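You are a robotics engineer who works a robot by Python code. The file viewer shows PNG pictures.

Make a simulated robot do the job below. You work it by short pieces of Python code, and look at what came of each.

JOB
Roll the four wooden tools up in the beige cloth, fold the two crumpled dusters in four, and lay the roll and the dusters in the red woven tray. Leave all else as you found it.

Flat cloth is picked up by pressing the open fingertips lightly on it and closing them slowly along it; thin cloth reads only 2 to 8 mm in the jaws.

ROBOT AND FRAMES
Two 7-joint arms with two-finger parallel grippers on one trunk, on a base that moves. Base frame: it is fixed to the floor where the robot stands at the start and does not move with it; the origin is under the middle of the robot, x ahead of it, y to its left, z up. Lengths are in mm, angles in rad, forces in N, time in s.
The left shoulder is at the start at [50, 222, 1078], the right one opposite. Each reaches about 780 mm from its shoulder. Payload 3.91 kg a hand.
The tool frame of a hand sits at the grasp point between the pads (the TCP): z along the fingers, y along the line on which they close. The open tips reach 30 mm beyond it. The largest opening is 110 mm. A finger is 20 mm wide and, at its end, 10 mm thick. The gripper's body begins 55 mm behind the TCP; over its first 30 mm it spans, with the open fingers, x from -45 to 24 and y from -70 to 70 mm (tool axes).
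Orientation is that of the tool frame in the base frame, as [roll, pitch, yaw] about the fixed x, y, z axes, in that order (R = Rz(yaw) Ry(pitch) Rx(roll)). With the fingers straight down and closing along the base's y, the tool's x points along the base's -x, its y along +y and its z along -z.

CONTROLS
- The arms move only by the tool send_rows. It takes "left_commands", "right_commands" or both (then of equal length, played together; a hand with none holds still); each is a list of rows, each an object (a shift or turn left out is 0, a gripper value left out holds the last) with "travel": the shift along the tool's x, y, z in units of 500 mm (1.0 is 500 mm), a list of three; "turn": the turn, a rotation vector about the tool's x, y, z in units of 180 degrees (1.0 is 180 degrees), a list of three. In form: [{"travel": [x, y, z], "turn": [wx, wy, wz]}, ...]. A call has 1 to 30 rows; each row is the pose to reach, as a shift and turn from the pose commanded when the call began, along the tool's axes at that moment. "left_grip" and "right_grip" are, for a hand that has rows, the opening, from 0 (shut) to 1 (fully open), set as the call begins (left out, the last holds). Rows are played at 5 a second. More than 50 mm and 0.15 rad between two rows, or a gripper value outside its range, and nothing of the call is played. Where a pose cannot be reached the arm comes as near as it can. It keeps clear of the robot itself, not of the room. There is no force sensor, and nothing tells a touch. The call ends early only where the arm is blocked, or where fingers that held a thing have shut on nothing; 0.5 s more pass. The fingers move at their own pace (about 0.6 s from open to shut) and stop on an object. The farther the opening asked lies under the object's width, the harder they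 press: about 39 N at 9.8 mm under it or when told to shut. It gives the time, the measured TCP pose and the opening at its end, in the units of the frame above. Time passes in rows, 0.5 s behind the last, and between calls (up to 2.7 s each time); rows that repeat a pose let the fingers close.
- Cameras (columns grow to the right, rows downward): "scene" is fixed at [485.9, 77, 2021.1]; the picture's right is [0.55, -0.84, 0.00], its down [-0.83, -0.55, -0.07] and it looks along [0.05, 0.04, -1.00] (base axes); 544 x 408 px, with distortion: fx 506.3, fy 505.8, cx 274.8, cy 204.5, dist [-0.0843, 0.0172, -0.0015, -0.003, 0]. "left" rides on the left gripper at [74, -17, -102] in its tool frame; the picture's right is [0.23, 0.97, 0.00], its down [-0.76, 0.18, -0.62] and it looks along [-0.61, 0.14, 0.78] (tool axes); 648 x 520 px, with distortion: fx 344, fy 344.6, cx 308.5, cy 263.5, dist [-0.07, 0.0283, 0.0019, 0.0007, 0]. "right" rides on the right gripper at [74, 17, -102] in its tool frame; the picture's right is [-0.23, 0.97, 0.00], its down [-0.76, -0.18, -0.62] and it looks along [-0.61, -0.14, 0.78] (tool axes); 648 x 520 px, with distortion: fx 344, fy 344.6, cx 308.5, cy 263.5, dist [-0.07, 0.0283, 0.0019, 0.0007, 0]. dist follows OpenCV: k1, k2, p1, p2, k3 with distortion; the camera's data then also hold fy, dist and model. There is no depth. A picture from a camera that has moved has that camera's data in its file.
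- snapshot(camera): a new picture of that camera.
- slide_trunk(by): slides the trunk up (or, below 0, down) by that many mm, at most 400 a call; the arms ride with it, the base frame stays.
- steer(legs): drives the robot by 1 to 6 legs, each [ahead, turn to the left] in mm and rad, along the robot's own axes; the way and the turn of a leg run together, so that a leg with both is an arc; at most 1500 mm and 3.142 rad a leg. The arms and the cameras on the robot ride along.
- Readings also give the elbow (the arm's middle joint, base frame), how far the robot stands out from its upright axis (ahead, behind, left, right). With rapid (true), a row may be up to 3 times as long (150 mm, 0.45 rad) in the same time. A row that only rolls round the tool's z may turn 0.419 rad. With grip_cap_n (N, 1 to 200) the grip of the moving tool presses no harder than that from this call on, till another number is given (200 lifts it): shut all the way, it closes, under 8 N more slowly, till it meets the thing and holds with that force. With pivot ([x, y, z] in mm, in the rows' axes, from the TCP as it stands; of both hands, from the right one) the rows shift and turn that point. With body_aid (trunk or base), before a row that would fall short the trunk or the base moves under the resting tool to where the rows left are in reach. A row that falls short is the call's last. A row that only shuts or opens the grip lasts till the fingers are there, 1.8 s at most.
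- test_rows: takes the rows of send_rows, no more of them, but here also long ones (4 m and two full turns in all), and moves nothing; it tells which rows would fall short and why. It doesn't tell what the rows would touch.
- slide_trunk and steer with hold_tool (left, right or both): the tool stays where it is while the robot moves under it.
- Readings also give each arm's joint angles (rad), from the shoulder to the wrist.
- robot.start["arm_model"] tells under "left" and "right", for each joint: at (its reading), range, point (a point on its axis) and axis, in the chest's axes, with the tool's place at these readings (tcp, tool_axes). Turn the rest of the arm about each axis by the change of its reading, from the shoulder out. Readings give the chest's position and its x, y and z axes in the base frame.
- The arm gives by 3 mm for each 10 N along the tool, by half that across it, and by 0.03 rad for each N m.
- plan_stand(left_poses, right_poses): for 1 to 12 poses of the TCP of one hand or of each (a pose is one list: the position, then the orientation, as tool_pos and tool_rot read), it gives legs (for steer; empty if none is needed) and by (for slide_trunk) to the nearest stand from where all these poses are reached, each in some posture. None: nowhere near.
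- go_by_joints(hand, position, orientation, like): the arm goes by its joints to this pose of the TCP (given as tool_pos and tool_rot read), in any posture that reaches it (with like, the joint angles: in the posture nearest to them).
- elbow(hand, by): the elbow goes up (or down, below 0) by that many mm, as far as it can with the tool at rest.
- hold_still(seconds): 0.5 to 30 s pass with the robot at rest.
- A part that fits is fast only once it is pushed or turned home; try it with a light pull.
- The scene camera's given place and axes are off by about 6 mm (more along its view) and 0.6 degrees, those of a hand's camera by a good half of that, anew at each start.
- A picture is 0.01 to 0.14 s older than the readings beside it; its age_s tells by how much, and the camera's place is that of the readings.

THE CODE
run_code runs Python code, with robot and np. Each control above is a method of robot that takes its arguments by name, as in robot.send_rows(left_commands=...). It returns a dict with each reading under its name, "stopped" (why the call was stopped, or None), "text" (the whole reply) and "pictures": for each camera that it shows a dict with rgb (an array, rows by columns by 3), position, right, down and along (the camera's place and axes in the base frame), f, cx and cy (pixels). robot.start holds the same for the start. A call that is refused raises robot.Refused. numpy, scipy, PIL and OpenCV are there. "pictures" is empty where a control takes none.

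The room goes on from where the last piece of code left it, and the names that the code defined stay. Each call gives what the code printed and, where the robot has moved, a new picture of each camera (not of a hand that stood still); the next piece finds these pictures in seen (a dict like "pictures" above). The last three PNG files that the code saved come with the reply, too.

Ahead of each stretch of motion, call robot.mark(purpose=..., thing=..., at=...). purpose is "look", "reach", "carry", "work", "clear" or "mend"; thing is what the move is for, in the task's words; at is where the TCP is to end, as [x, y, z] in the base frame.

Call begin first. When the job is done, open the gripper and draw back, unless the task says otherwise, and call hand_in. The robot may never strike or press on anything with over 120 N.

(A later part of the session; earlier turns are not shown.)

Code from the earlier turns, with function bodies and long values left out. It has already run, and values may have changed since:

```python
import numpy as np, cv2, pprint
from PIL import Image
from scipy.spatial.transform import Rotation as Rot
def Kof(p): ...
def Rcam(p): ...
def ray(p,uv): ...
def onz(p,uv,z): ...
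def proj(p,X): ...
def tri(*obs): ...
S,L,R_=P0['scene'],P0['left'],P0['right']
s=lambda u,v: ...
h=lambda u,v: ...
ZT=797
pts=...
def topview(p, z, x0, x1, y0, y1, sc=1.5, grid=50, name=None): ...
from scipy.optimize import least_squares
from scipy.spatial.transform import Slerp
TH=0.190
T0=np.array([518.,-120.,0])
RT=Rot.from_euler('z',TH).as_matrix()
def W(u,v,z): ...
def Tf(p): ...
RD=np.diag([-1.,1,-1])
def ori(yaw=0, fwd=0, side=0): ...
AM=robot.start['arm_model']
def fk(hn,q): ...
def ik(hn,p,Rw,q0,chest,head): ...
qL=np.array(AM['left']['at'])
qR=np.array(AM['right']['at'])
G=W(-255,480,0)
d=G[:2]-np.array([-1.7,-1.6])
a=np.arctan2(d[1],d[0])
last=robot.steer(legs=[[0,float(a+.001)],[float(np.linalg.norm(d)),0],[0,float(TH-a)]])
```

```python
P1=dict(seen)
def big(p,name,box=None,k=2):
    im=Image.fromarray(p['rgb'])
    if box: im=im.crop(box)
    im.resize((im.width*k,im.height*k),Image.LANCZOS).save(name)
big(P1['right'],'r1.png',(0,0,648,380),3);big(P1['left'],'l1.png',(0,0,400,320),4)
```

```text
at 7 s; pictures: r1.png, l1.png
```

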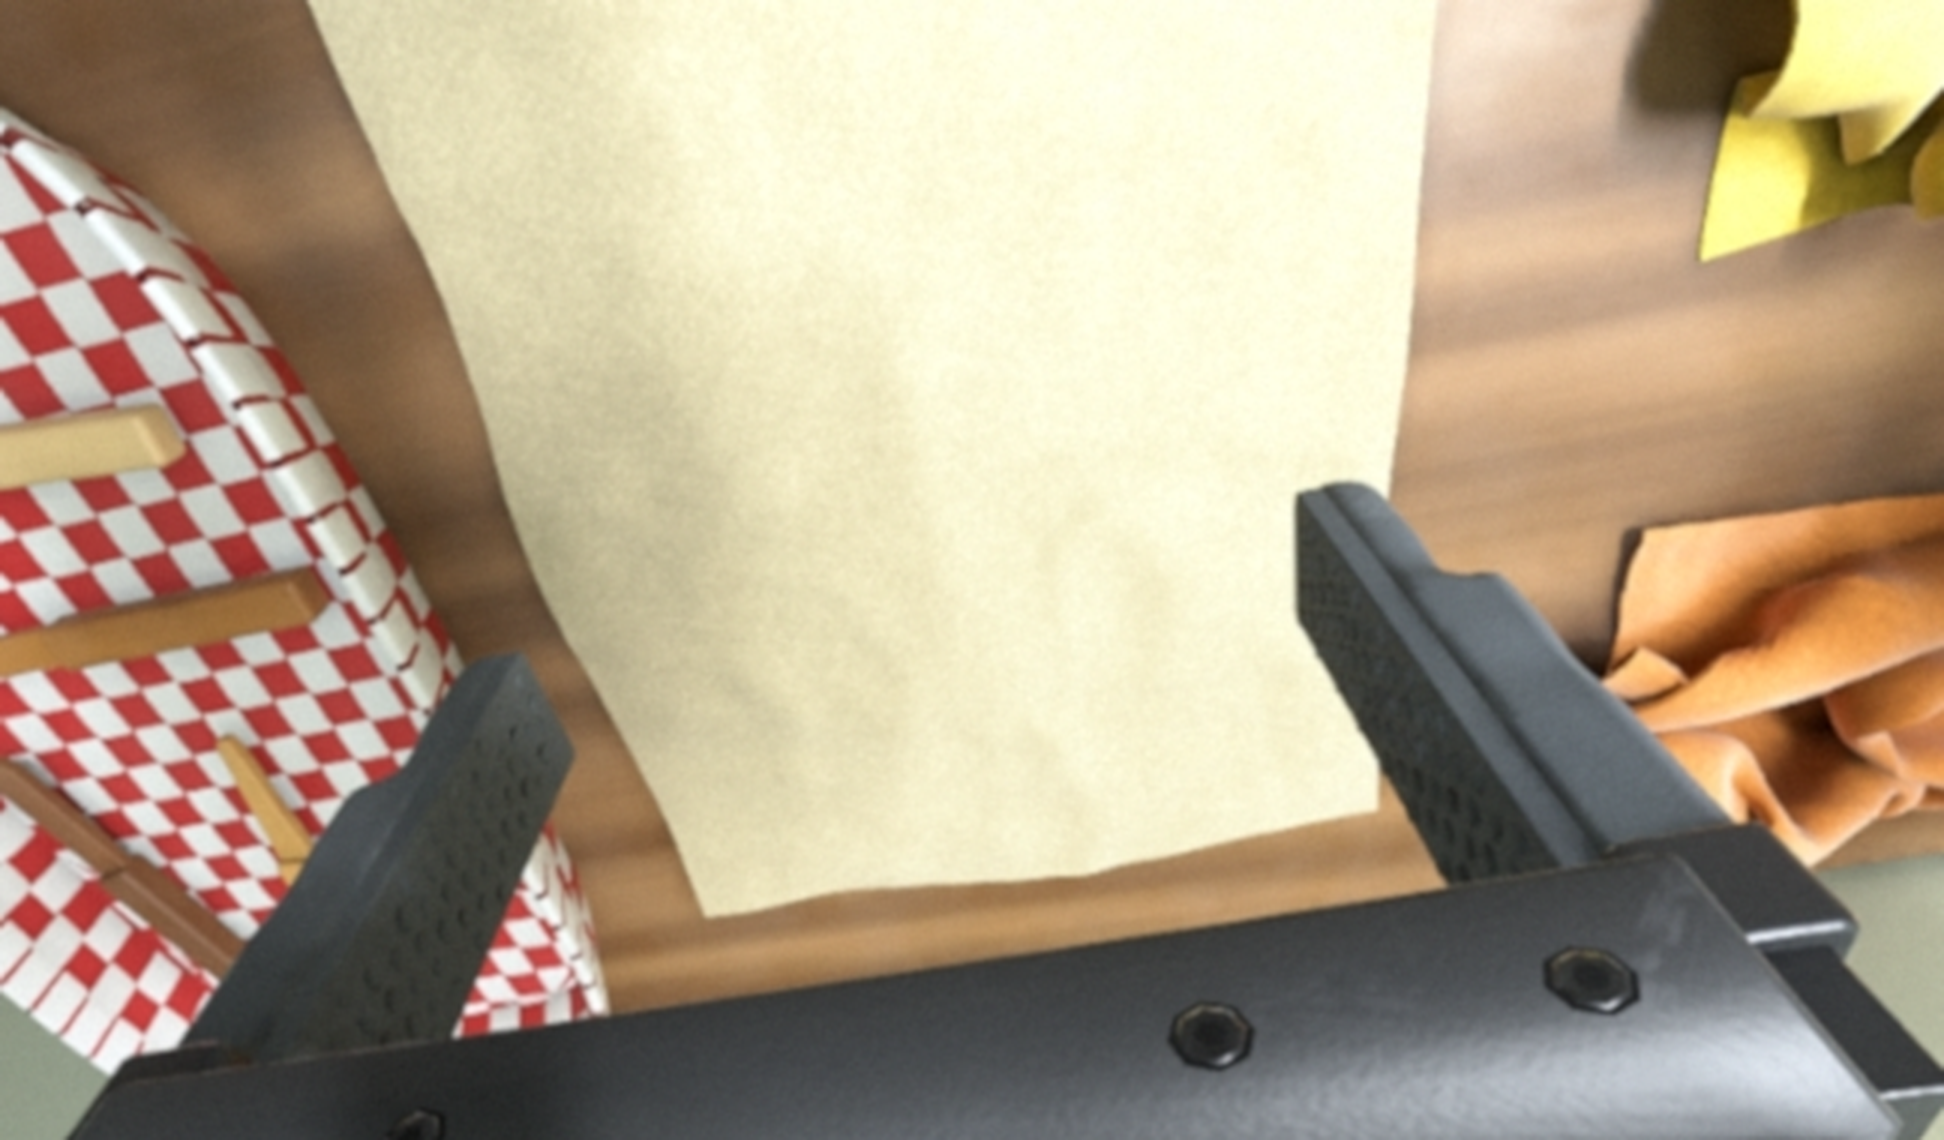

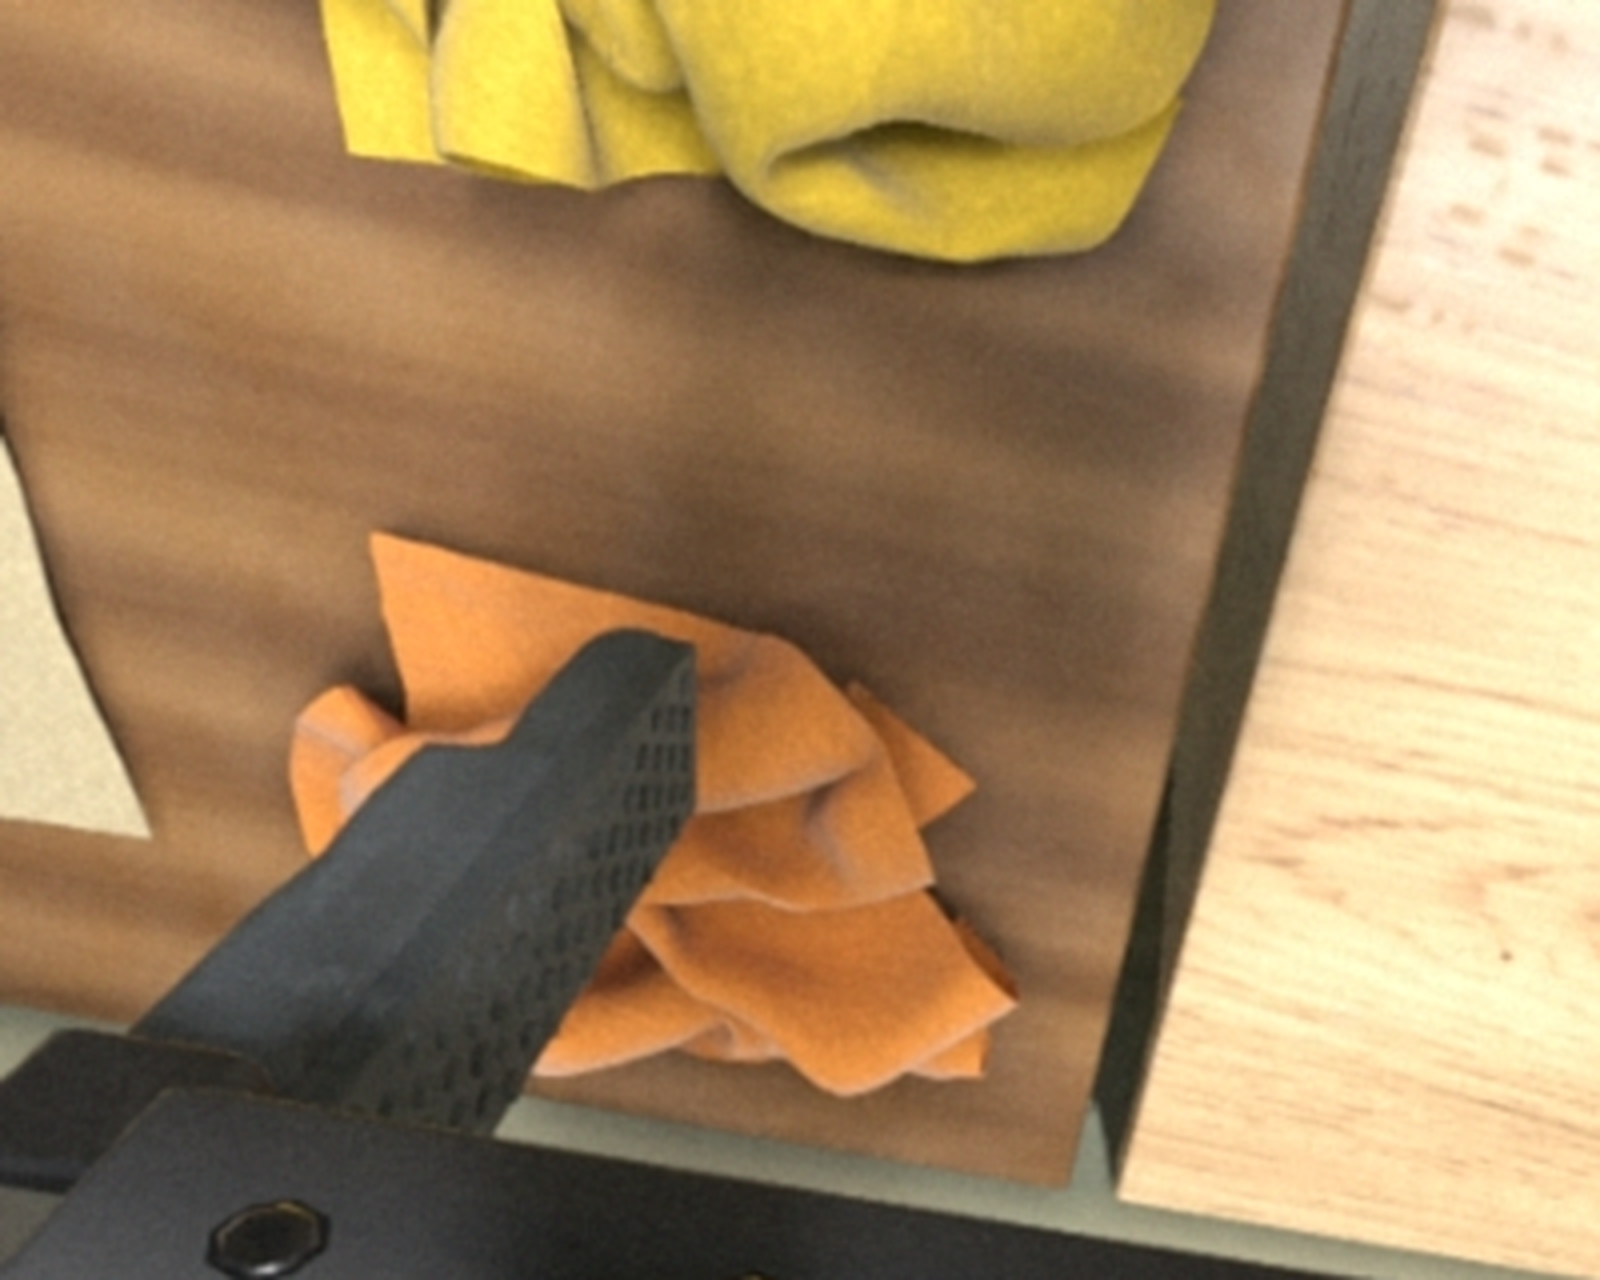

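```python
def pk(k,box=(0,0)): return lambda u,v:((u+.5)/k-.5+box[0],(v+.5)/k-.5+box[1])
r1=pk(3);l1=pk(4)
S['cam']='scene';L['cam']='left';R_['cam']='right'
for c in P1: P1[c]['cam']=c
L1,R1=P1['left'],P1['right']
OBS={ # name:(on table?, [(pic,uv)])
'NR':(1,[(S,s(824,860)),(L,h(264,243)),(R_,h(1174,301))]),
'FR':(1,[(S,s(1041,379)),(R1,r1(706,917))]),
'FL':(1,[(S,s(651,215)),(R1,r1(1378,809)),(L1,l1(151,838))]),
'yA':(1,[(S,s(132,599)),(L,h(1263,281))]),
'yB':(0,[(S,s(420,429)),(R1,r1(1701,262)),(L1,l1(348,153))]),
'oA':(0,[(S,s(473,317)),(R1,r1(1643,530)),(L1,l1(371,533))]),
'knob':(0,[(S,s(1288,1112)),(R_,h(483,205)),(L,h(137,22))]),
'pedal':(0,[(R_,h(935,87)),(L,h(616,130))]),
'tile':(2,[(S,s(1071,1106)),(R_,h(586,88))]),
'tabNR':(1,[(S,s(1242,1062)),(R_,h(591,462))]),
}
CAL={c:np.zeros(6) for c in ('scene','left','right')}
def cal(p,x=None,cam=None):
    x=CAL[cam or p['cam']] if x is None else x
    Rc=Rcam(p);U,_,Vt=np.linalg.svd(Rc);Rc=U@Vt;R2=Rc@Rot.from_rotvec(x[3:]).as_matrix();q=dict(p)
    q['position']=np.array(p['position'])+Rc@x[:3];q['right'],q['down'],q['along']=R2.T;return q
TOUCH=[]
def bundle():
    global ZT
    names=list(OBS);X0=np.array([tri(*[(cal(p),uv) for p,uv in OBS[n][1]])[0] for n in names]);cs=list(CAL)
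    def f(x):
        C={c:x[6*i:6*i+6] for i,c in enumerate(cs)};z=x[18];X=x[19:].reshape(-1,3);r=[]
        for c in cs:
            k=1 if c=='scene' else .55
            r+=list(C[c][:3]/(4*k)/np.array([1,1,1.5]))+list(C[c][3:]/(.007*k))
        for n,Xn in zip(names,X):
            for p,uv in OBS[n][1]: r+=list((proj(cal(p,C[p['cam']]),Xn)[0]-uv)/(.5 if p['cam']=='scene' else .9))
            if OBS[n][0]==1: r.append((Xn[2]-z)/1.)
            if OBS[n][0]==2: r.append(Xn[2]/1.)
        for t in TOUCH: r.append((z-t)/.5)
        return np.array(r)
    x0=np.r_[np.concatenate([CAL[c] for c in cs]),ZT,X0.ravel()]
    r=least_squares(f,x0,x_scale='jac',loss='soft_l1',f_scale=2)
    for i,c in enumerate(cs): CAL[c]=r.x[6*i:6*i+6];print(c,CAL[c][:3],np.round(np.degrees(CAL[c][3:]),2).tolist())
    cov=np.linalg.inv(r.jac.T@r.jac);print('z',r.x[18],np.sqrt(cov[18,18]),'cost',r.cost);ZT=r.x[18]
    out={}
    for n,Xn in zip(names,r.x[19:].reshape(-1,3)):
        out[n]=Xn;print(n,Tf(Xn),[np.round(proj(cal(p),Xn)[0]-uv,1).tolist() for p,uv in OBS[n][1]])
    return out
XB=bundle()
```

```text
scene [-2.8  8.6 -2.2] [-0.37, 0.14, 0.61]
left [-1.  -0.4  0.8] [0.37, 0.01, -0.56]
right [0.9 1.3 2.3] [-0.01, 0.12, -0.06]
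z 803.1413934171242 2.598252078526384 cost 22.212207519947626
NR [ 15.7 278.1 803.3] [[0.6, 0.0], [0.2, 0.4], [0.2, -0.7]]
FR [339.3 265.9 803.8] [[0.4, -0.2], [0.3, -1.2]]
FL [344.8 529.7 802.7] [[-0.5, 0.2], [-0.3, 0.0], [-0.3, 0.6]]
yA [  7.7 734.5 803.7] [[-0.0, -1.0], [-0.3, -1.1]]
yB [167.7 608.3 804. ] [[0.1, 0.3], [0.1, 0.2], [0.1, 0.1]]
oA [243.3 604.7 808.1] [[-0.3, 0.3], [-0.2, 0.1], [0.0, 0.3]]
knob [ -33.7 -178.5   68.2] [[0.0, 0.1], [0.3, 1.2], [0.3, -0.8]]
pedal [ 70.  433.1  69.3] [[0.0, 0.2], [0.1, -0.2]]
tile [-106.3   12.4    0.1] [[0.3, -0.5], [-0.3, -1.3]]
tabNR [ -6.7   1.2 802.2] [[-0.7, 0.8], [0.1, 2.1]]
at 7 s; pictures: none, as the robot has not moved
```

```python
s1=pk(3,(0,200))
obsS=[s1(*q) for q in [(1203,72),(1215,63),(1240,69),(1300,107),(1400,203),(1500,318),(1570,414),(1622,510),(1622,548)]]
obsR=[h(*q) for q in [(0,652),(100,620),(185,603),(345,604),(420,622),(485,660)]]
def circ(x,n=720):
    t=np.linspace(0,2*np.pi,n);a=np.array([np.cos(x[4]),np.sin(x[4]),0]);nn=np.array([-np.sin(x[4]),np.cos(x[4]),0]);b=np.cos(x[5])*np.array([0,0,1.])+np.sin(x[5])*nn
    return x[:3]+x[3]*(np.outer(np.cos(t),a)+np.outer(np.sin(t),b))
def f(x):
    C=circ(x,4000);r=[]
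    for p,ob in((cal(S),obsS),(cal(R_),obsR)):
        for uv in ob:
            o,d=ray(p,uv);v=C-o;r.append(np.min(np.linalg.norm(v-np.outer(v@d,d),axis=1)))
    return np.array(r+[x[5]*10])
r=least_squares(f,[560,-330,1080,215,1.3,0.],diff_step=1e-3,x_scale=[10,10,10,10,.05,.05]);print(r.x,r.fun)
FAN=np.array([Tf(c) for c in circ(r.x,72)]);print('rim leftmost',FAN[FAN[:,1].argmax()],'centre',Tf(r.x[:3]))
Sc=cal(S)
for z in (815,822):
  print(z,[(k,Tf(onz(Sc,pts[k],z))[:2]) for k in pts if k[0]=='t' and k[1].isdigit()])
print(Tf(tri((Sc,s(1040,770)),(cal(R1),r1(135,428)),(cal(L),h(125,430)))[0]),Tf(tri((Sc,s(1052,677)),(cal(R1),r1(283,593)))[0]),Tf(tri((Sc,s(1173,646)),(cal(R1),r1(227,744)))[0]))
def tview(p,z,u0,u1,v0,v1,sc=2,grid=50,name=None):
    q=dict(p);q['position']=Tf(p['position'])
    for k in('right','down','along'): q[k]=np.array(p[k])@RT
    return topview(q,z,u0,u1,v0,v1,sc,grid,name)
_=tview(Sc,817,-30,450,-50,570,2.4,name='top.png')
```

```text
[ 577.3 -332.2  985.2  207.3    1.2    0. ] [0.3 1.3 0.1 1.4 0.3 0.1 0.4 0.4 0.6 0.5 0.8 1.3 0.8 1.8 0.9 0.3]
rim leftmost [123.6 -41.1 985.2] centre [  18.1 -219.6  985.2]
815 [('t1a', array([361.3, 114.6])), ('t1b', array([211.2, 132.3])), ('t2a', array([347.6,  66.1])), ('t2b', array([201.5,  39.5])), ('t3a', array([167.6, 195.4])), ('t3b', array([163.6,  48.2])), ('t4a', array([112.2, 181.2])), ('t4b', array([96.3, 36.8]))]
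822 [('t1a', array([359.1, 115.1])), ('t1b', array([210. , 132.6])), ('t2a', array([345.6,  66.9])), ('t2b', array([200.3,  40.5])), ('t3a', array([166.6, 195.4])), ('t3b', array([162.6,  49.1])), ('t4a', array([111.5, 181.3])), ('t4b', array([95.7, 37.8]))]
[112.1 178.7 810.5] [166.8 192.7 816.7] [214.3 132.2 811.1]
at 7 s; pictures: top.png
```

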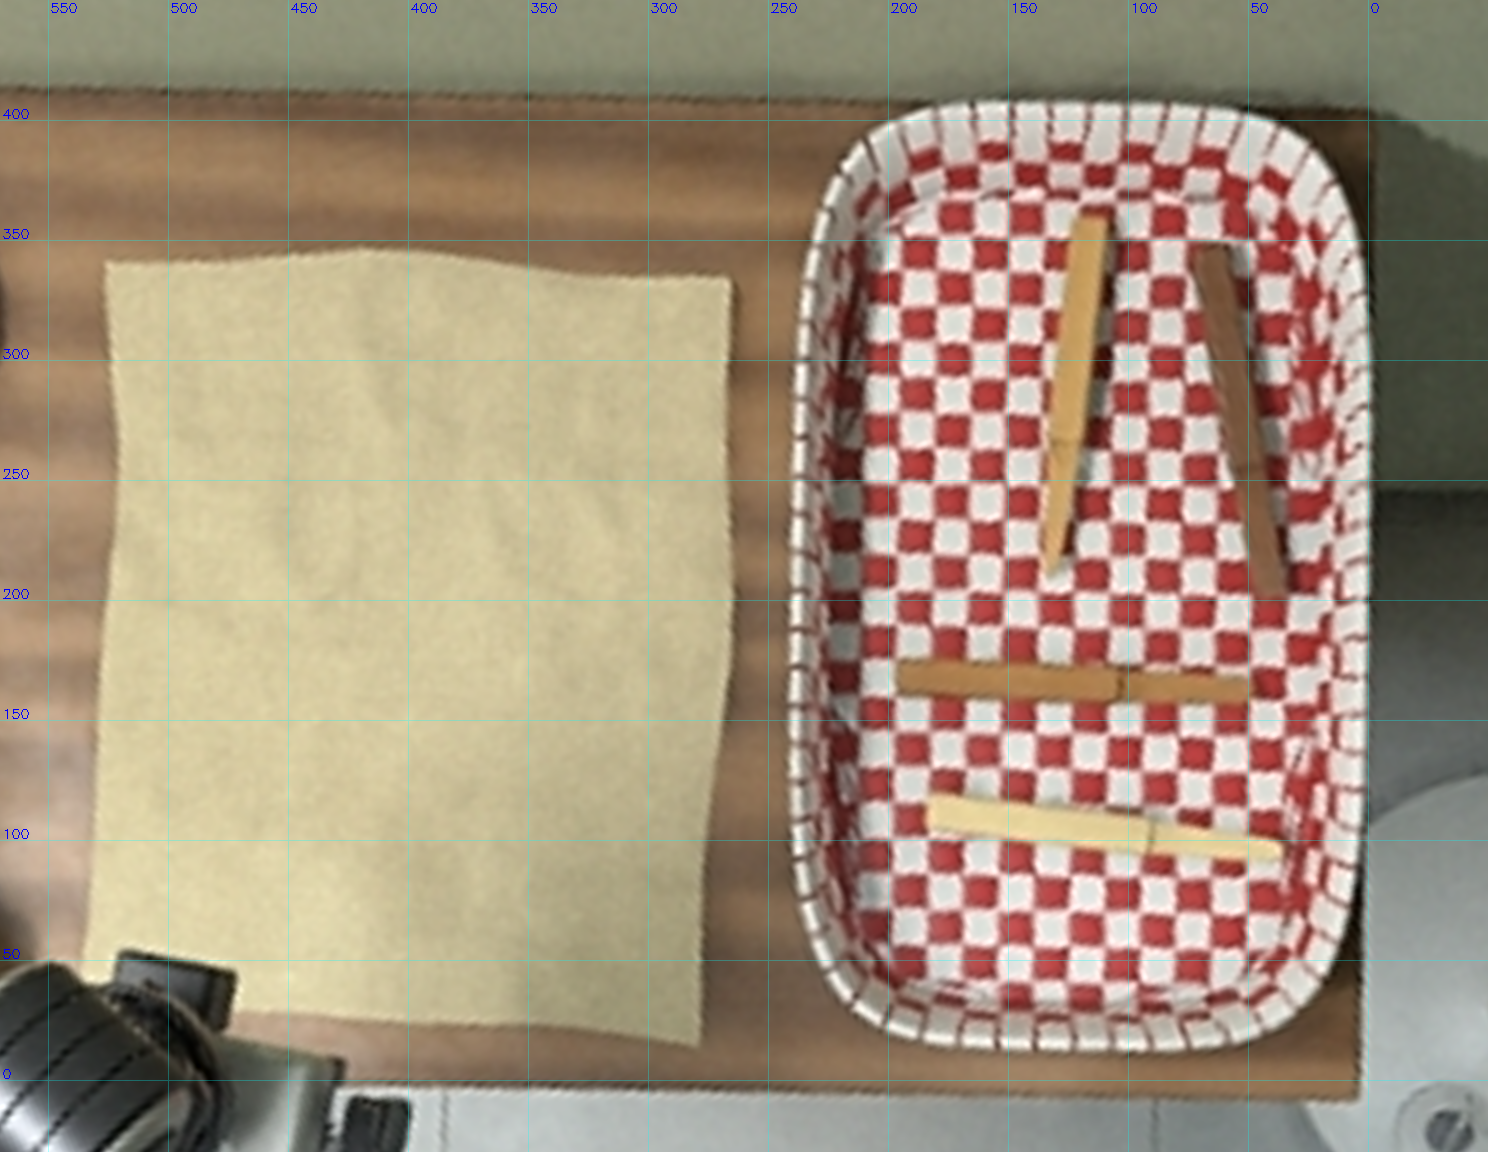

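```python
def meas(hn,r=None):
    r=r or last; return np.array(r[hn+'_tool_pos'],float),Rot.from_euler('xyz',r[hn+'_tool_rot']).as_matrix()
CMD={hn:meas(hn) for hn in('left','right')}
def mkpath(paths,speed=230,wsp=0.68,blend=1.6):
    # paths: {hand:[(p,R),...]}; speed mm/s (one, or one per leg)
    n=len(next(iter(paths.values())));sp=np.broadcast_to(speed,(n,));dur=np.zeros(n)
    full={hn:[CMD[hn]]+list(w) for hn,w in paths.items()}
    for w in full.values():
        for i in range(n):
            dur[i]=max(dur[i],np.linalg.norm(w[i+1][0]-w[i][0])/sp[i]*5,Rot.from_matrix(w[i][1].T@w[i+1][1]).magnitude()/wsp*5,1e-3)
    N=int(np.ceil(dur.sum()+blend-1e-6));dur*=(N-blend)/dur.sum();T=np.r_[0,np.cumsum(dur)];out={}
    for hn,w in full.items():
        P=np.array([a for a,b in w]);sl=Slerp(T,Rot.from_matrix([b for a,b in w]));o=[]
        for k in range(1,N+1):
            tt=np.clip(np.linspace(k-blend,k,17),0,T[-1])
            o.append((np.array([np.interp(tt,T,P[:,j]).mean() for j in range(3)]),sl(tt).mean().as_matrix()))
        out[hn]=o
    return out
def torows(hn,poses):
    p0,R0=CMD[hn]
    return [{'travel':(R0.T@(p-p0)/500).tolist(),'turn':(Rot.from_matrix(R0.T@Rm).as_rotvec()/np.pi).tolist()} for p,Rm in poses]
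def rep(r,hands=('left','right')):
    print('t',r['t'],'stopped',r['stopped'],'chest z',r['chest position'][2])
    for hn in hands:
        p,Rm=meas(hn,r);print(' ',hn,Tf(p),'err',Tf(p)-Tf(CMD[hn][0]),'rot err',round(np.degrees(Rot.from_matrix(Rm@CMD[hn][1].T).magnitude()),1),'open',r[hn+'_opening'],'q',r[hn+'_joint angles'],'elbow',Tf(r[hn+'_elbow']))
PIC={}
def play(seq,lg=None,rg=None,quiet=False,**kw):
    global last
    N=len(next(iter(seq.values())));nch=int(np.ceil(N/30));cuts=np.linspace(0,N,nch+1).astype(int)
    for a,b in zip(cuts[:-1],cuts[1:]):
        args=dict(kw)
        for hn,o in seq.items():
            args[hn+'_commands']=torows(hn,o[a:b]);g=lg if hn=='left' else rg
            if g is not None and a==0: args[hn+'_grip']=float(g)/110
        last=robot.send_rows(**args)
        for c,p in last['pictures'].items(): p['cam']=c;PIC[c]=p
        for hn,o in seq.items(): CMD[hn]=o[b-1]
        if last['stopped']:
            print(last['text']);rep(last,list(seq))
            for hn in seq: CMD[hn]=meas(hn)
            raise RuntimeError('stopped: '+str(last['stopped']))
    if not quiet: rep(last,list(seq))
    return last
def _p(left,right): return {k:v for k,v in(('left',left),('right',right)) if v is not None}
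def move(left=None,right=None,lg=None,rg=None,speed=230,wsp=.68,blend=1.6,quiet=False,**kw):
    return play(mkpath(_p(left,right),speed,wsp,blend),lg,rg,quiet,**kw)
def test(left=None,right=None,speed=230,wsp=.68):
    seq=mkpath(_p(left,right),speed,wsp);a={}
    for hn,o in seq.items():
        idx=np.unique(np.linspace(0,len(o)-1,min(30,len(o))).round().astype(int));a[hn+'_commands']=torows(hn,[o[i] for i in idx])
    r=robot.test_rows(**a);print(len(o),'rows:',r['text']);return r
def grip(lg=None,rg=None,n=1,**kw):
    return play({hn:[CMD[hn]]*n for hn,g in(('left',lg),('right',rg)) if g is not None},lg,rg,**kw)
def mark(purpose,thing,p): robot.mark(purpose=purpose,thing=thing,at=[round(float(x),1) for x in p])
def shot(c):
    r=robot.snapshot(camera=c);p=r['pictures'][c];p['cam']=c;PIC[c]=p;return p
r=test(right=[(W(137,128,925),ori(-93)),(W(137,128,840),ori(-93))])
print(r.keys())
```

```text
16 rows: every row is in reach
dict_keys(['stopped', 'text', 'every row is in reach', 'pictures'])
at 7 s; pictures: scene
```

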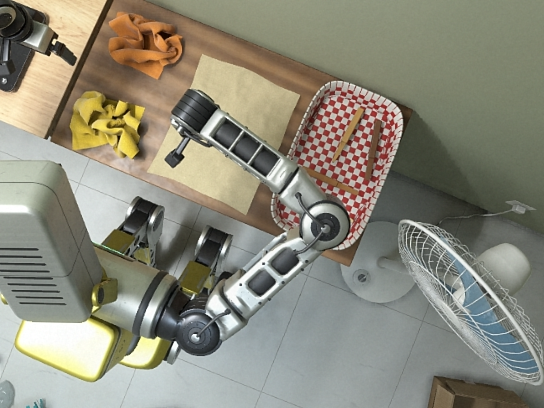

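```python
mark("reach","the two near wooden tools",W(137,128,900))
_=move(right=[(W(137,160,950),ori(-80)),(W(137,128,900),ori(-93))],rg=96)
big(PIC['right'],'r.png',(0,0,648,380),3)
```

```text
t 10.5 stopped None chest z 1078.6
  right [136.3 127.8 899.8] err [-0.7 -0.2 -0.2] rot err 0.2 open 96.0 q [1.681, 1.311, -1.66, 1.932, -1.538, 1.581, -0.899] elbow [-109.3  -22.8 1087. ]
Traceback (most recent call last):
  File "code11", line 4, in <module>
    big(PIC['right'],'r.png',(0,0,648,380),3)
        ~~~^^^^^^^^^
KeyError: 'right'
at 11 s; pictures: scene, right
```

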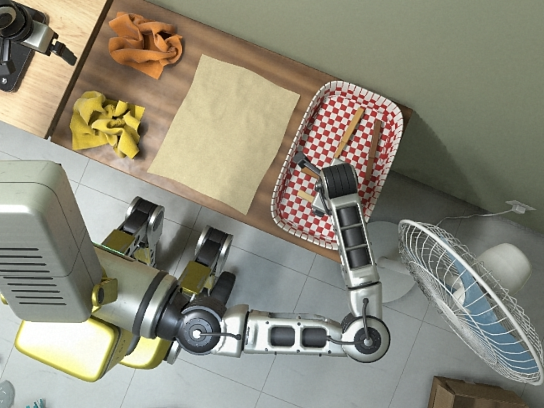

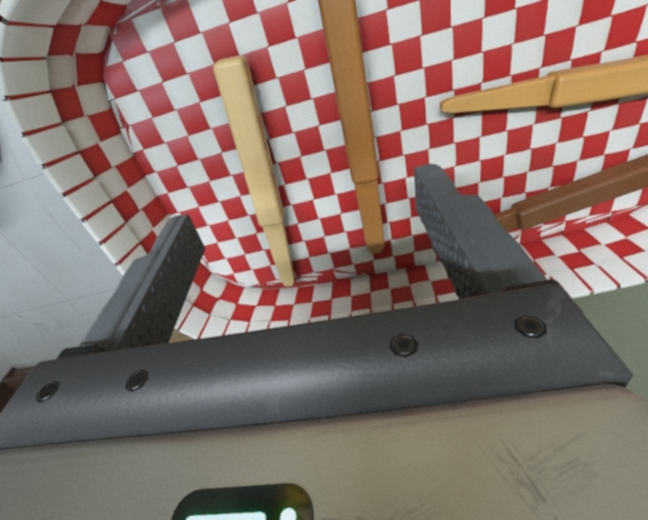

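```python
R2=shot('right');S2=shot('scene')
big(R2,'r.png',(100,0,648,320),3)
a=tview(cal(R2),808,40,330,10,230,3.5,grid=20);b=tview(Sc,808,40,330,10,230,3.5,grid=20);c=tview(cal(R1),808,40,330,10,230,3.5,grid=20)
Image.fromarray(np.hstack([a,b,c])).save('top.png')
```

```text
at 11 s; pictures: r.png
```

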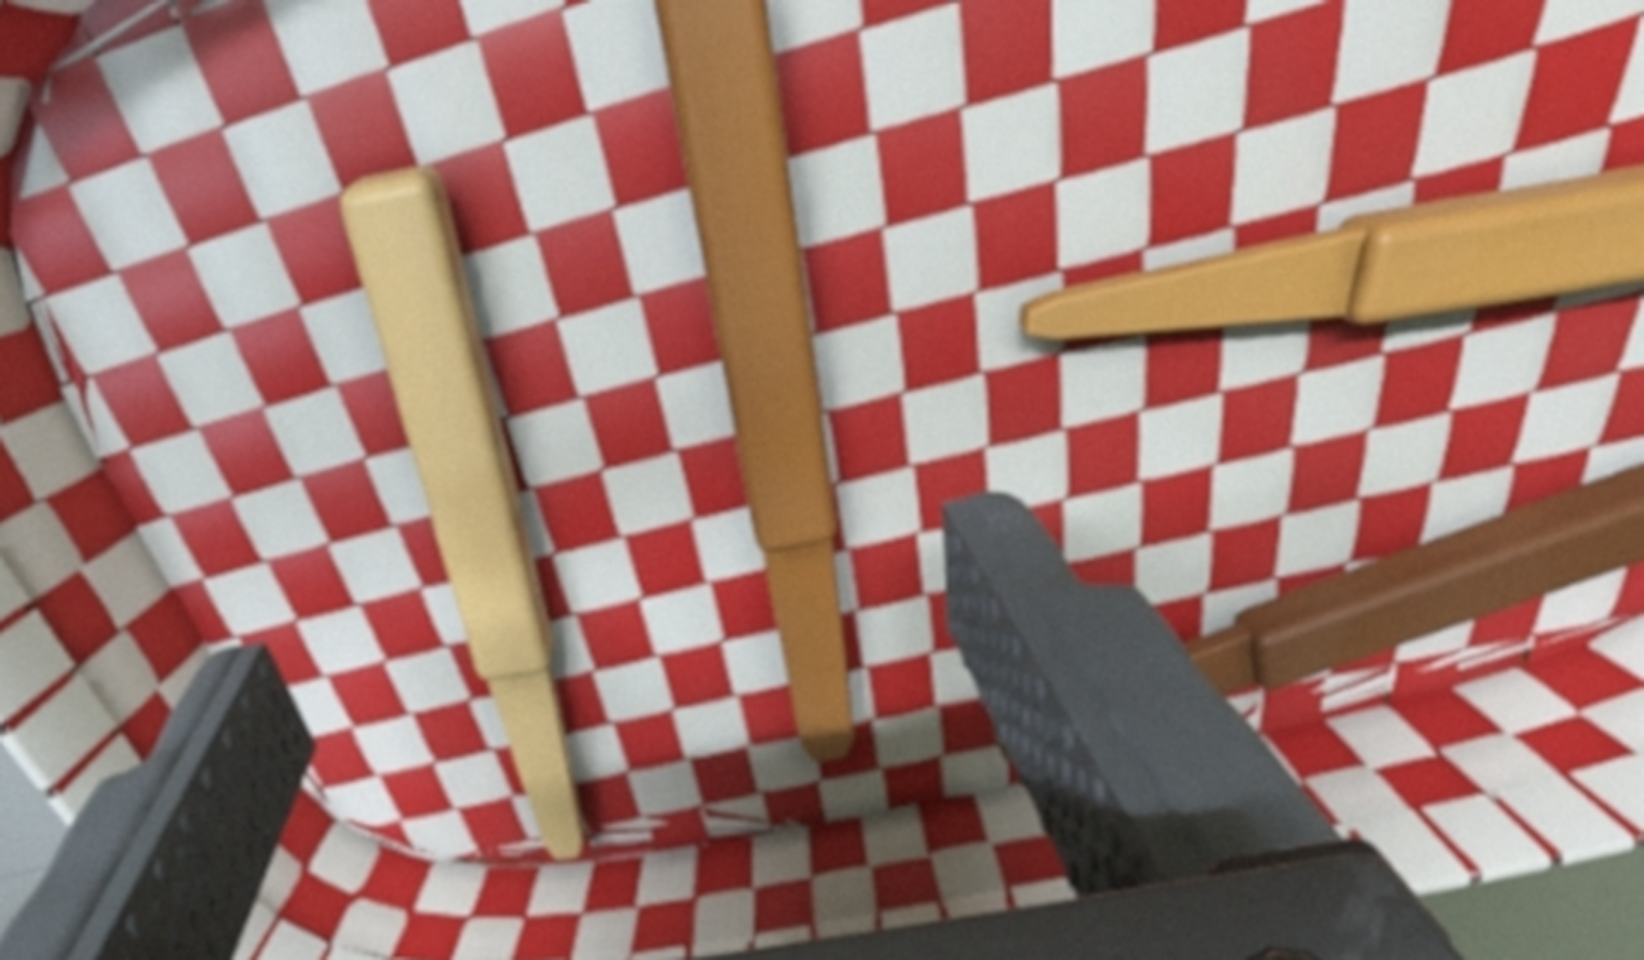

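View /workdir/runs/start0/top.png

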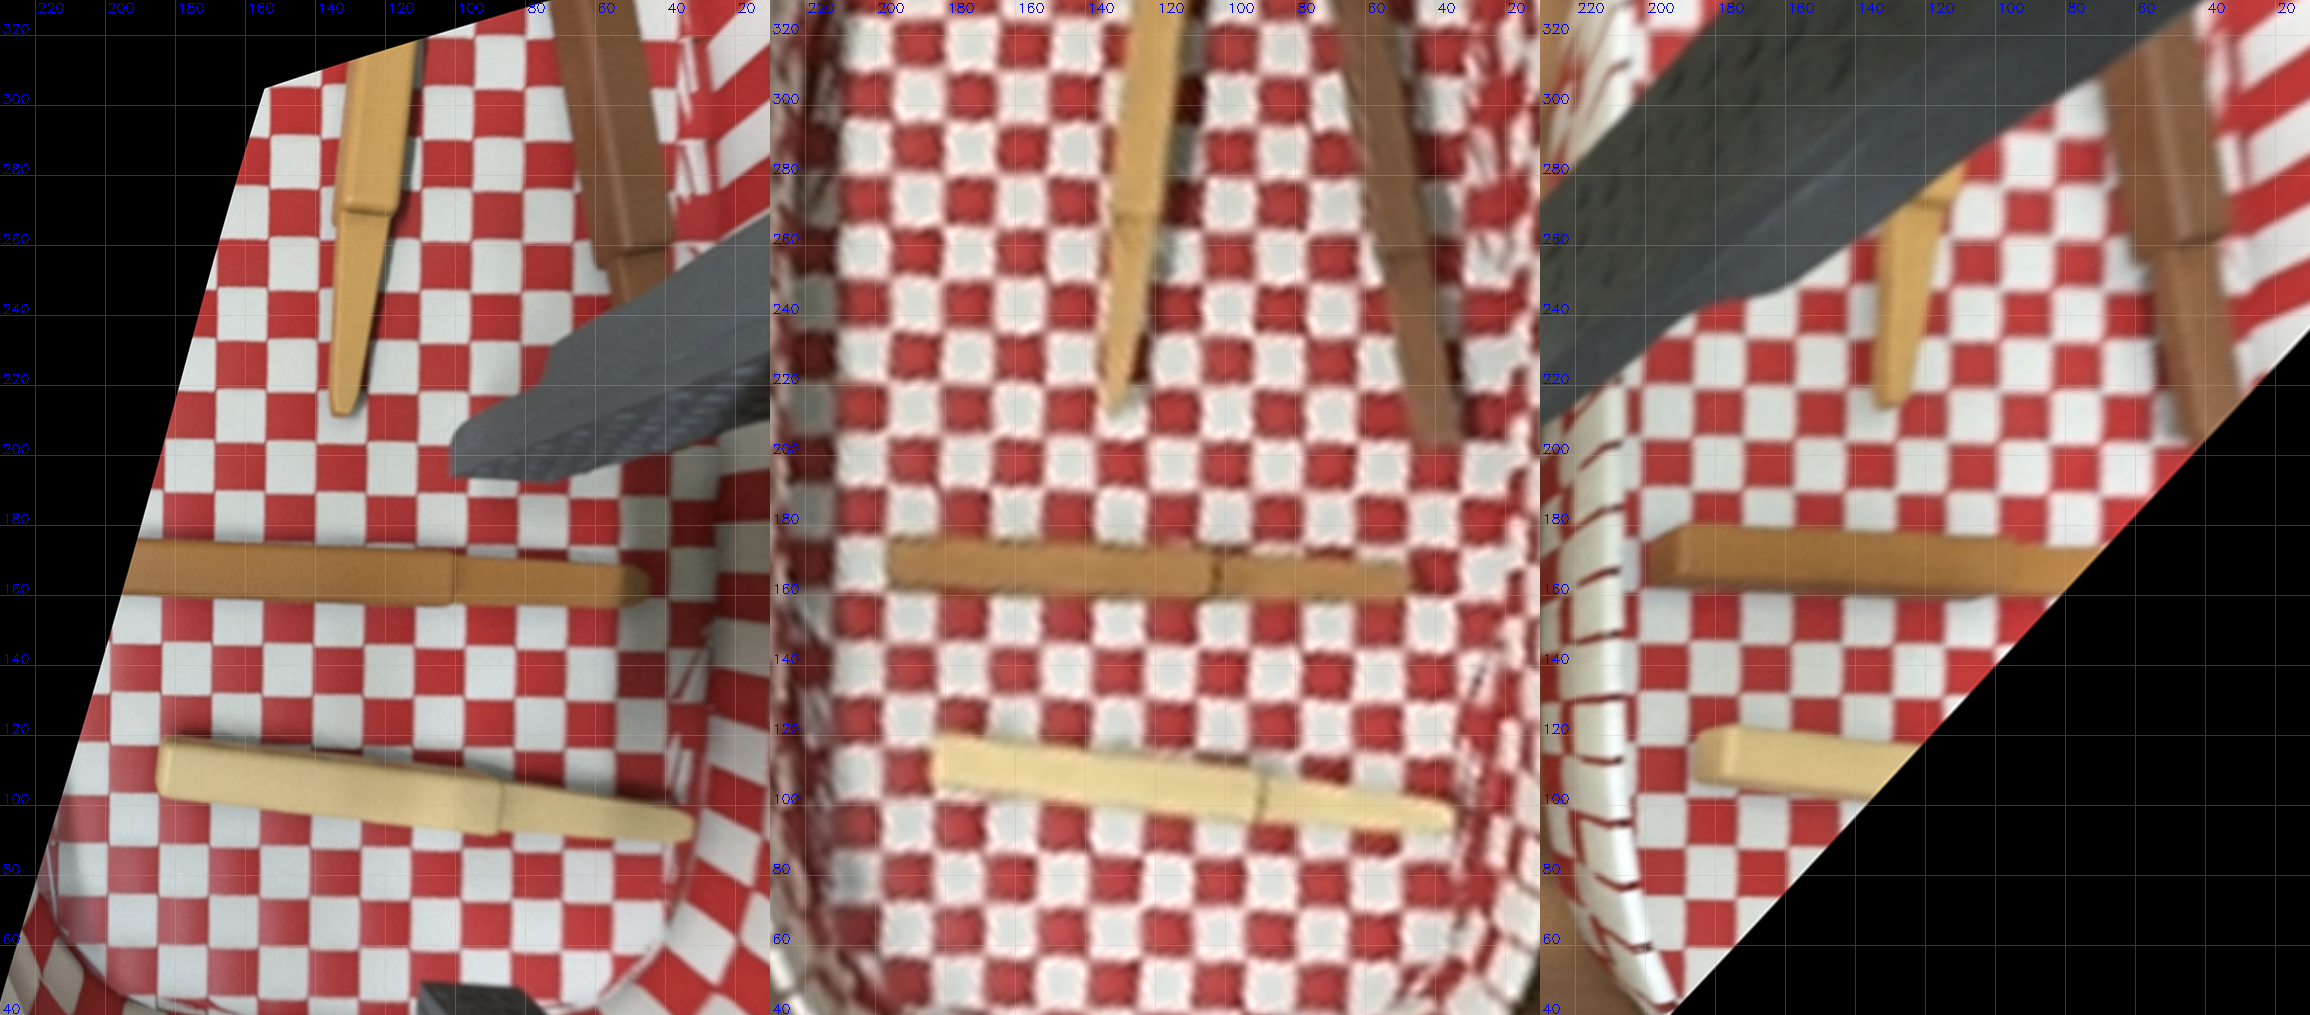

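```python
def saddle(p,uv,w):
    g=p['rgb'][:,:,1].astype('f4');c=np.array([[uv]],'f4')
    return tuple(cv2.cornerSubPix(g,c,(w,w),(-1,-1),(3,50,1e-3))[0,0].astype(float))
for (u,v) in [(146,155),(145.5,126),(189,140),(188,111),(203,154),(203,97),(232,154),(232,96),(247,81),(217,81),(131,169),(218,168.5),(146,184),(189,183)]:
    uv=saddle(R2,proj(cal(R2),W(u,v,808))[0],6);X=onz(cal(R2),uv,808)
    ob=[(R2,uv),(S,saddle(S,proj(Sc,X)[0],2))]
    q=proj(cal(R1),X)[0]
    if q[0]>6: ob.append((R1,saddle(R1,q,3)))
    OBS['c%d_%d'%(u,v)]=(0,ob)
for n in list(OBS):
    if n in('NR','FR','FL','yA','yB'): pass
XB=bundle()
```

```text
scene [-4.8  6.2 -1.9] [-0.44, 0.2, 0.55]
left [-0.5 -0.3  1.1] [0.38, 0.03, -0.56]
right [2.6 1.2 1.9] [-0.03, 0.0, -0.13]
z 803.1255320747408 2.435105052328599 cost 35.418137470973456
NR [ 15.9 278.9 803.2] [[0.6, 0.2], [0.2, 0.4], [0.2, -0.6]]
FR [339.6 266.9 803.9] [[0.6, -0.2], [0.5, -1.3]]
FL [344.7 530.7 802.6] [[-0.5, 0.2], [-0.3, 0.0], [-0.3, 0.7]]
yA [  7.8 735.2 803.6] [[0.0, -1.0], [-0.3, -1.1]]
yB [167.7 609.1 804. ] [[0.1, 0.3], [0.1, 0.2], [0.1, 0.0]]
oA [243.3 605.5 808.1] [[-0.2, 0.3], [-0.2, 0.1], [0.0, 0.3]]
knob [ -33.4 -179.8   64. ] [[0.1, 0.1], [0.6, 1.0], [0.3, -0.9]]
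pedal [ 71.  434.   63.3] [[0.0, 0.2], [0.1, -0.2]]
tile [-106.4   11.8    0.1] [[0.4, -0.5], [-0.1, -1.3]]
tabNR [ -6.2   2.  802.2] [[-0.6, 0.9], [0.1, 2.2]]
c146_155 [146.9 154.4 806.7] [[-0.3, 0.5], [-0.2, -0.2], [0.6, 0.3]]
c145_126 [146.8 124.1 802.8] [[0.6, -0.1], [-0.3, 0.1], [-0.4, -0.5]]
c189_140 [191.6 138.2 802.4] [[0.3, 0.1], [-0.2, -0.1], [-0.2, -0.5]]
c188_111 [191.3 108.3 802.4] [[0.5, -0.0], [-0.2, 0.2], [-0.3, -0.5]]
c203_154 [206.4 153.  803. ] [[0.2, -0.1], [0.0, -0.1], [-0.4, -0.6]]
c203_97 [204.4  96.9 807. ] [[-0.1, -0.9], [0.6, -0.1], [-0.9, 0.1]]
c232_154 [234.7 153.3 806.7] [[0.2, 0.3], [-0.4, 0.6], [0.7, 0.4]]
c232_96 [235.8  92.9 802.4] [[0.3, 0.1], [-0.1, -0.1], [-0.2, -0.5]]
c247_81 [247.9  81.4 807.3] [[-0.0, -1.0], [0.5, -0.1], [-1.3, -0.0]]
c217_81 [218.7  82.1 807.3] [[-0.1, -0.9], [0.5, -0.1], [-1.0, 0.1]]
c131_169 [132.4 169.2 806.6] [[-0.4, 0.6], [-0.1, -0.5], [0.6, 0.2]]
c218_168 [220.  168.2 807.2] [[-0.0, 0.2], [-0.3, 0.3], [0.5, 0.5]]
c146_184 [147.2 183.6 807. ] [[-0.5, 0.3], [0.1, -0.2], [0.6, 0.4]]
c189_183 [191.  183.2 807.4] [[-0.3, 0.2], [-0.1, -0.1], [0.4, 0.6]]
at 11 s; pictures: none, as the robot has not moved
```

```python
mark("reach","the two near wooden tools",W(136,130,838.5))
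_=move(right=[(W(136,130,838.5),ori(-92))],speed=110)
_=grip(rg=0,grip_cap_n=7)
print(last['text'])
```

```text
t 12.1 stopped None chest z 1078.5
  right [135.5 129.6 838.3] err [-0.5 -0.4 -0.2] rot err 0.1 open 96.0 q [1.548, 1.302, -1.714, 1.927, -1.635, 1.417, -0.908] elbow [-106.9  -21.2 1073. ]
t 17.3 stopped None chest z 1078.5
  right [135.8 129.7 838.7] err [-0.2 -0.3  0.2] rot err 0.1 open 31.6 q [1.548, 1.3, -1.714, 1.925, -1.634, 1.419, -0.906] elbow [-105.9  -21.4 1074. ]
t: 17.3
left_tool_pos: [544.5, 692.2, 1014.7]
left_tool_rot: [3.138, 0.007, -2.957]
left_opening: 110.0
left_joint angles: [-0.588, 2.283, 0.635, 1.724, 2.126, -1.41, 0.527]
left_elbow: [268.0, 771.0, 1239.0]
right_tool_pos: [626.9, 33.0, 838.7]
right_tool_rot: [3.14, 0.0, 1.724]
right_opening: 31.6
right_joint angles: [1.548, 1.3, -1.714, 1.925, -1.634, 1.419, -0.906]
right_elbow: [418.0, -161.0, 1074.0]
right joints allow a turn about the tool's z of: [3.84, -2.094]
trunk travel left (down, up): [-320.0, 163.0]
robot x, y, heading: [176.0, 306.1, 0.189]
stands out: [480.0, 290.0, 510.0, 570.0]
chest position: [177.4, 305.7, 1078.5]
chest axes: [[0.9822, 0.1876, 0.0], [-0.1876, 0.9822, 0.0], [0.0, 0.0, 1.0]]
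at 17 s; pictures: scene, right
```

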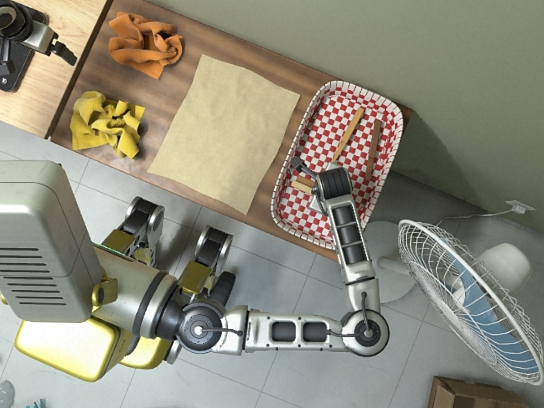

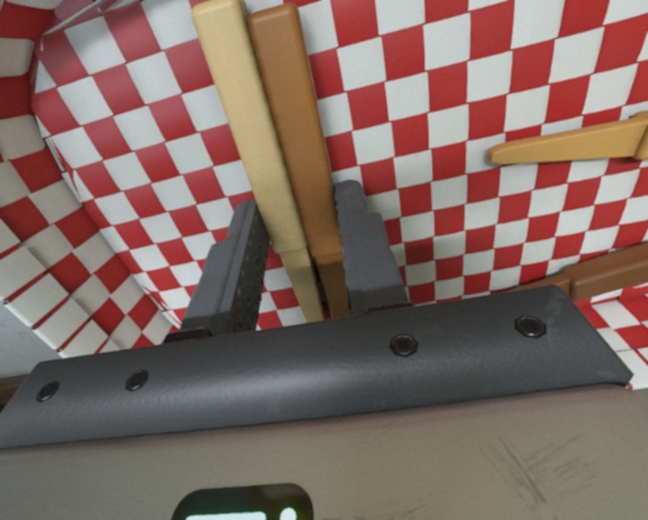

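```python
R3=shot('right')
a=tview(cal(R3),816,60,260,20,230,3.5,grid=20)
b=tview(cal(S2),803,-20,380,250,600,1.75,grid=50)
Image.fromarray(np.hstack([a,b])).save('top.png')
print([Tf(onz(cal(L),h(*q),803.5)) for q in [(264,243),(430,267),(550,272),(650,285),(837,278)]])
```

```text
[array([ 15.4, 279. , 803.5]), array([ 24.1, 352.7, 803.5]), array([ 24.4, 406.9, 803.5]), array([ 28.3, 452.4, 803.5]), array([ 20.4, 537.1, 803.5])]
at 19 s; pictures: top.png
```

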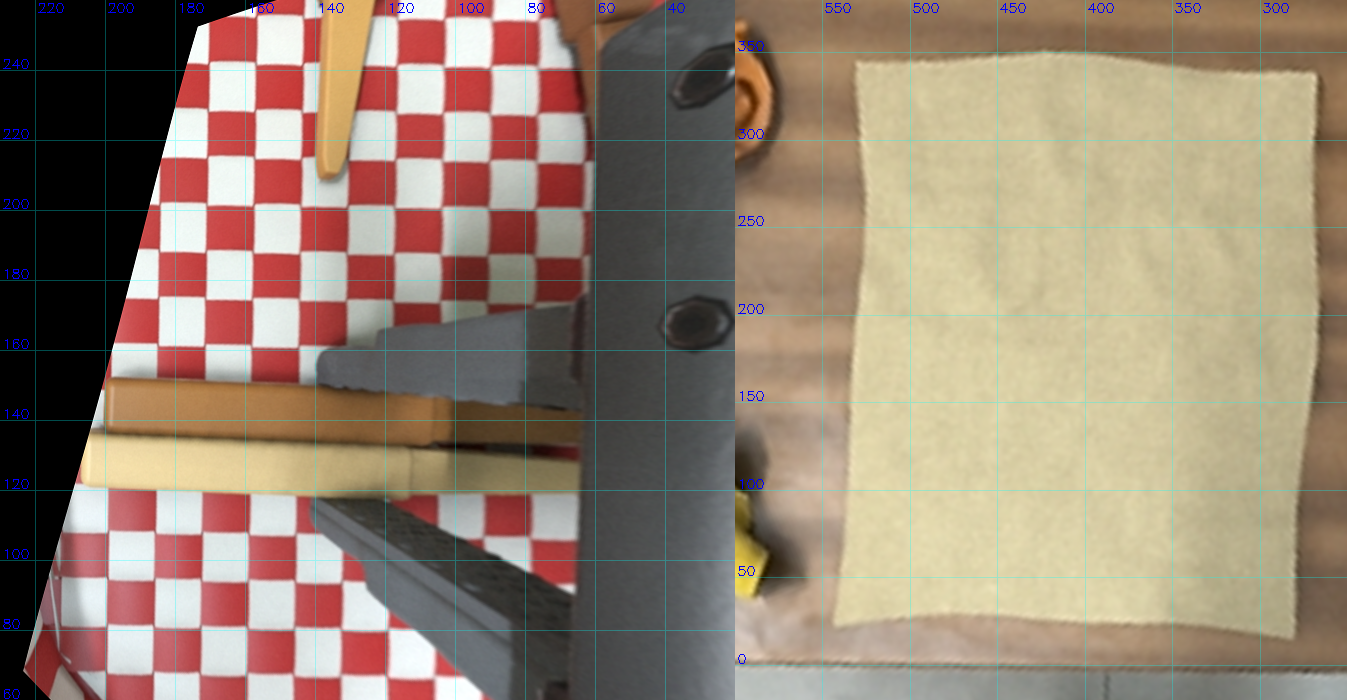

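```python
mark("carry","the first two wooden tools, onto the beige cloth",W(128,399,839))
_=move(right=[(W(136,130,905),ori(-92)),(W(128,399,905),ori(-91)),(W(128,399,860),ori(-91)),(W(128,399,839),ori(-91))],speed=[170,230,170,60],grip_cap_n=12)
R4=shot('right')
```

```text
t 22.4 stopped None chest z 1078.9
  right [127.8 398.9 839. ] err [-0.2 -0.1  0. ] rot err 0.1 open 31.3 q [1.557, 0.548, -1.724, 1.943, -1.639, 1.422, -0.154] elbow [  59.9  120.9 1072. ]
at 22 s; pictures: scene, right
```

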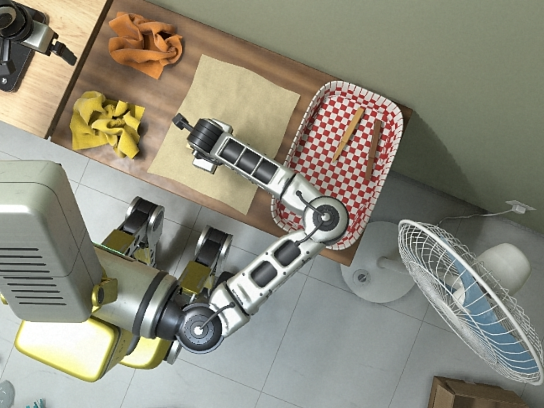

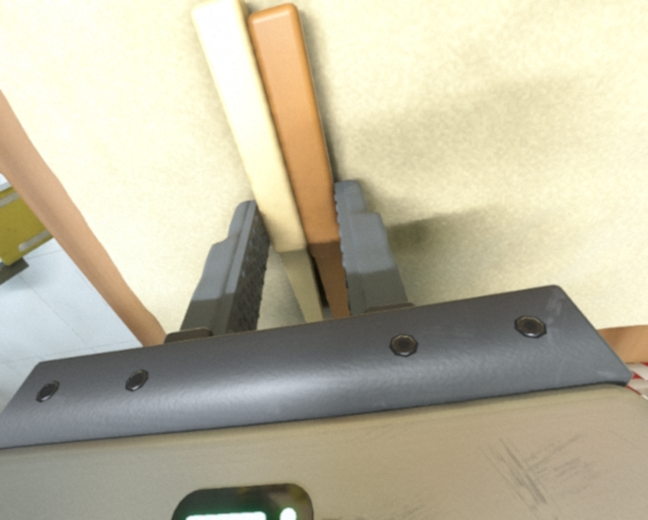

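```python
for yw in (0,-4,-8):
    test(right=[(W(128,399,900),ori(-91)),(W(290,130,915),ori(-20)),(W(308,90,895),ori(yw)),(W(308,90,838.5),ori(yw))])
    q,e,el=ik('right',W(308,90,838.5),ori(yw),np.array([1.55,1.0,-1.7,1.2,-1.6,1.4,-2.8]),np.array(last['chest position']),.189);print(q,e,Tf(el))
```

```text
16 rows: every row is in reach
[ 1.5  0.8 -1.6  0.9 -1.6  1.5 -3. ] 2.1630425551700747 [  20.4   65.  1059.6]
16 rows: every row is in reach
[ 1.5  0.8 -1.7  0.9 -1.5  1.4 -2.9] 0.0014922974574730072 [  22.5   67.  1064.8]
15 rows: every row is in reach
[ 1.5  0.8 -1.7  0.9 -1.5  1.4 -2.9] 0.0013737589674398462 [  22.5   67.  1064.8]
at 24 s; pictures: scene
```

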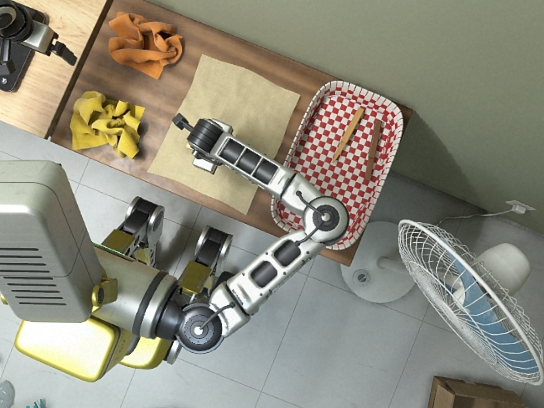

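```python
mark("clear","the first two wooden tools",W(128,399,839))
_=grip(rg=94,quiet=True)
mark("reach","the two far wooden tools",W(308,90,890))
_=move(right=[(W(128,399,905),ori(-91)),(W(295,120,915),ori(-15)),(W(308,90,890),ori(-3))])
R5=shot('right');S5=shot('scene')
a=tview(cal(R5),812,170,400,0,230,3.5,grid=20)
b=tview(cal(S5),815,-20,250,250,600,805/270,grid=50)
Image.fromarray(np.hstack([a,b[:a.shape[0]]])).save('top.png')
```

```text
t 28.8 stopped None chest z 1077.5
  right [307.6  89.1 890. ] err [-0.4 -0.9  0. ] rot err 0.2 open 94.0 q [1.592, 0.784, -1.606, 0.939, -1.543, 1.566, -2.936] elbow [  20.5   64.3 1082. ]
at 29 s; pictures: scene, right, top.png
```

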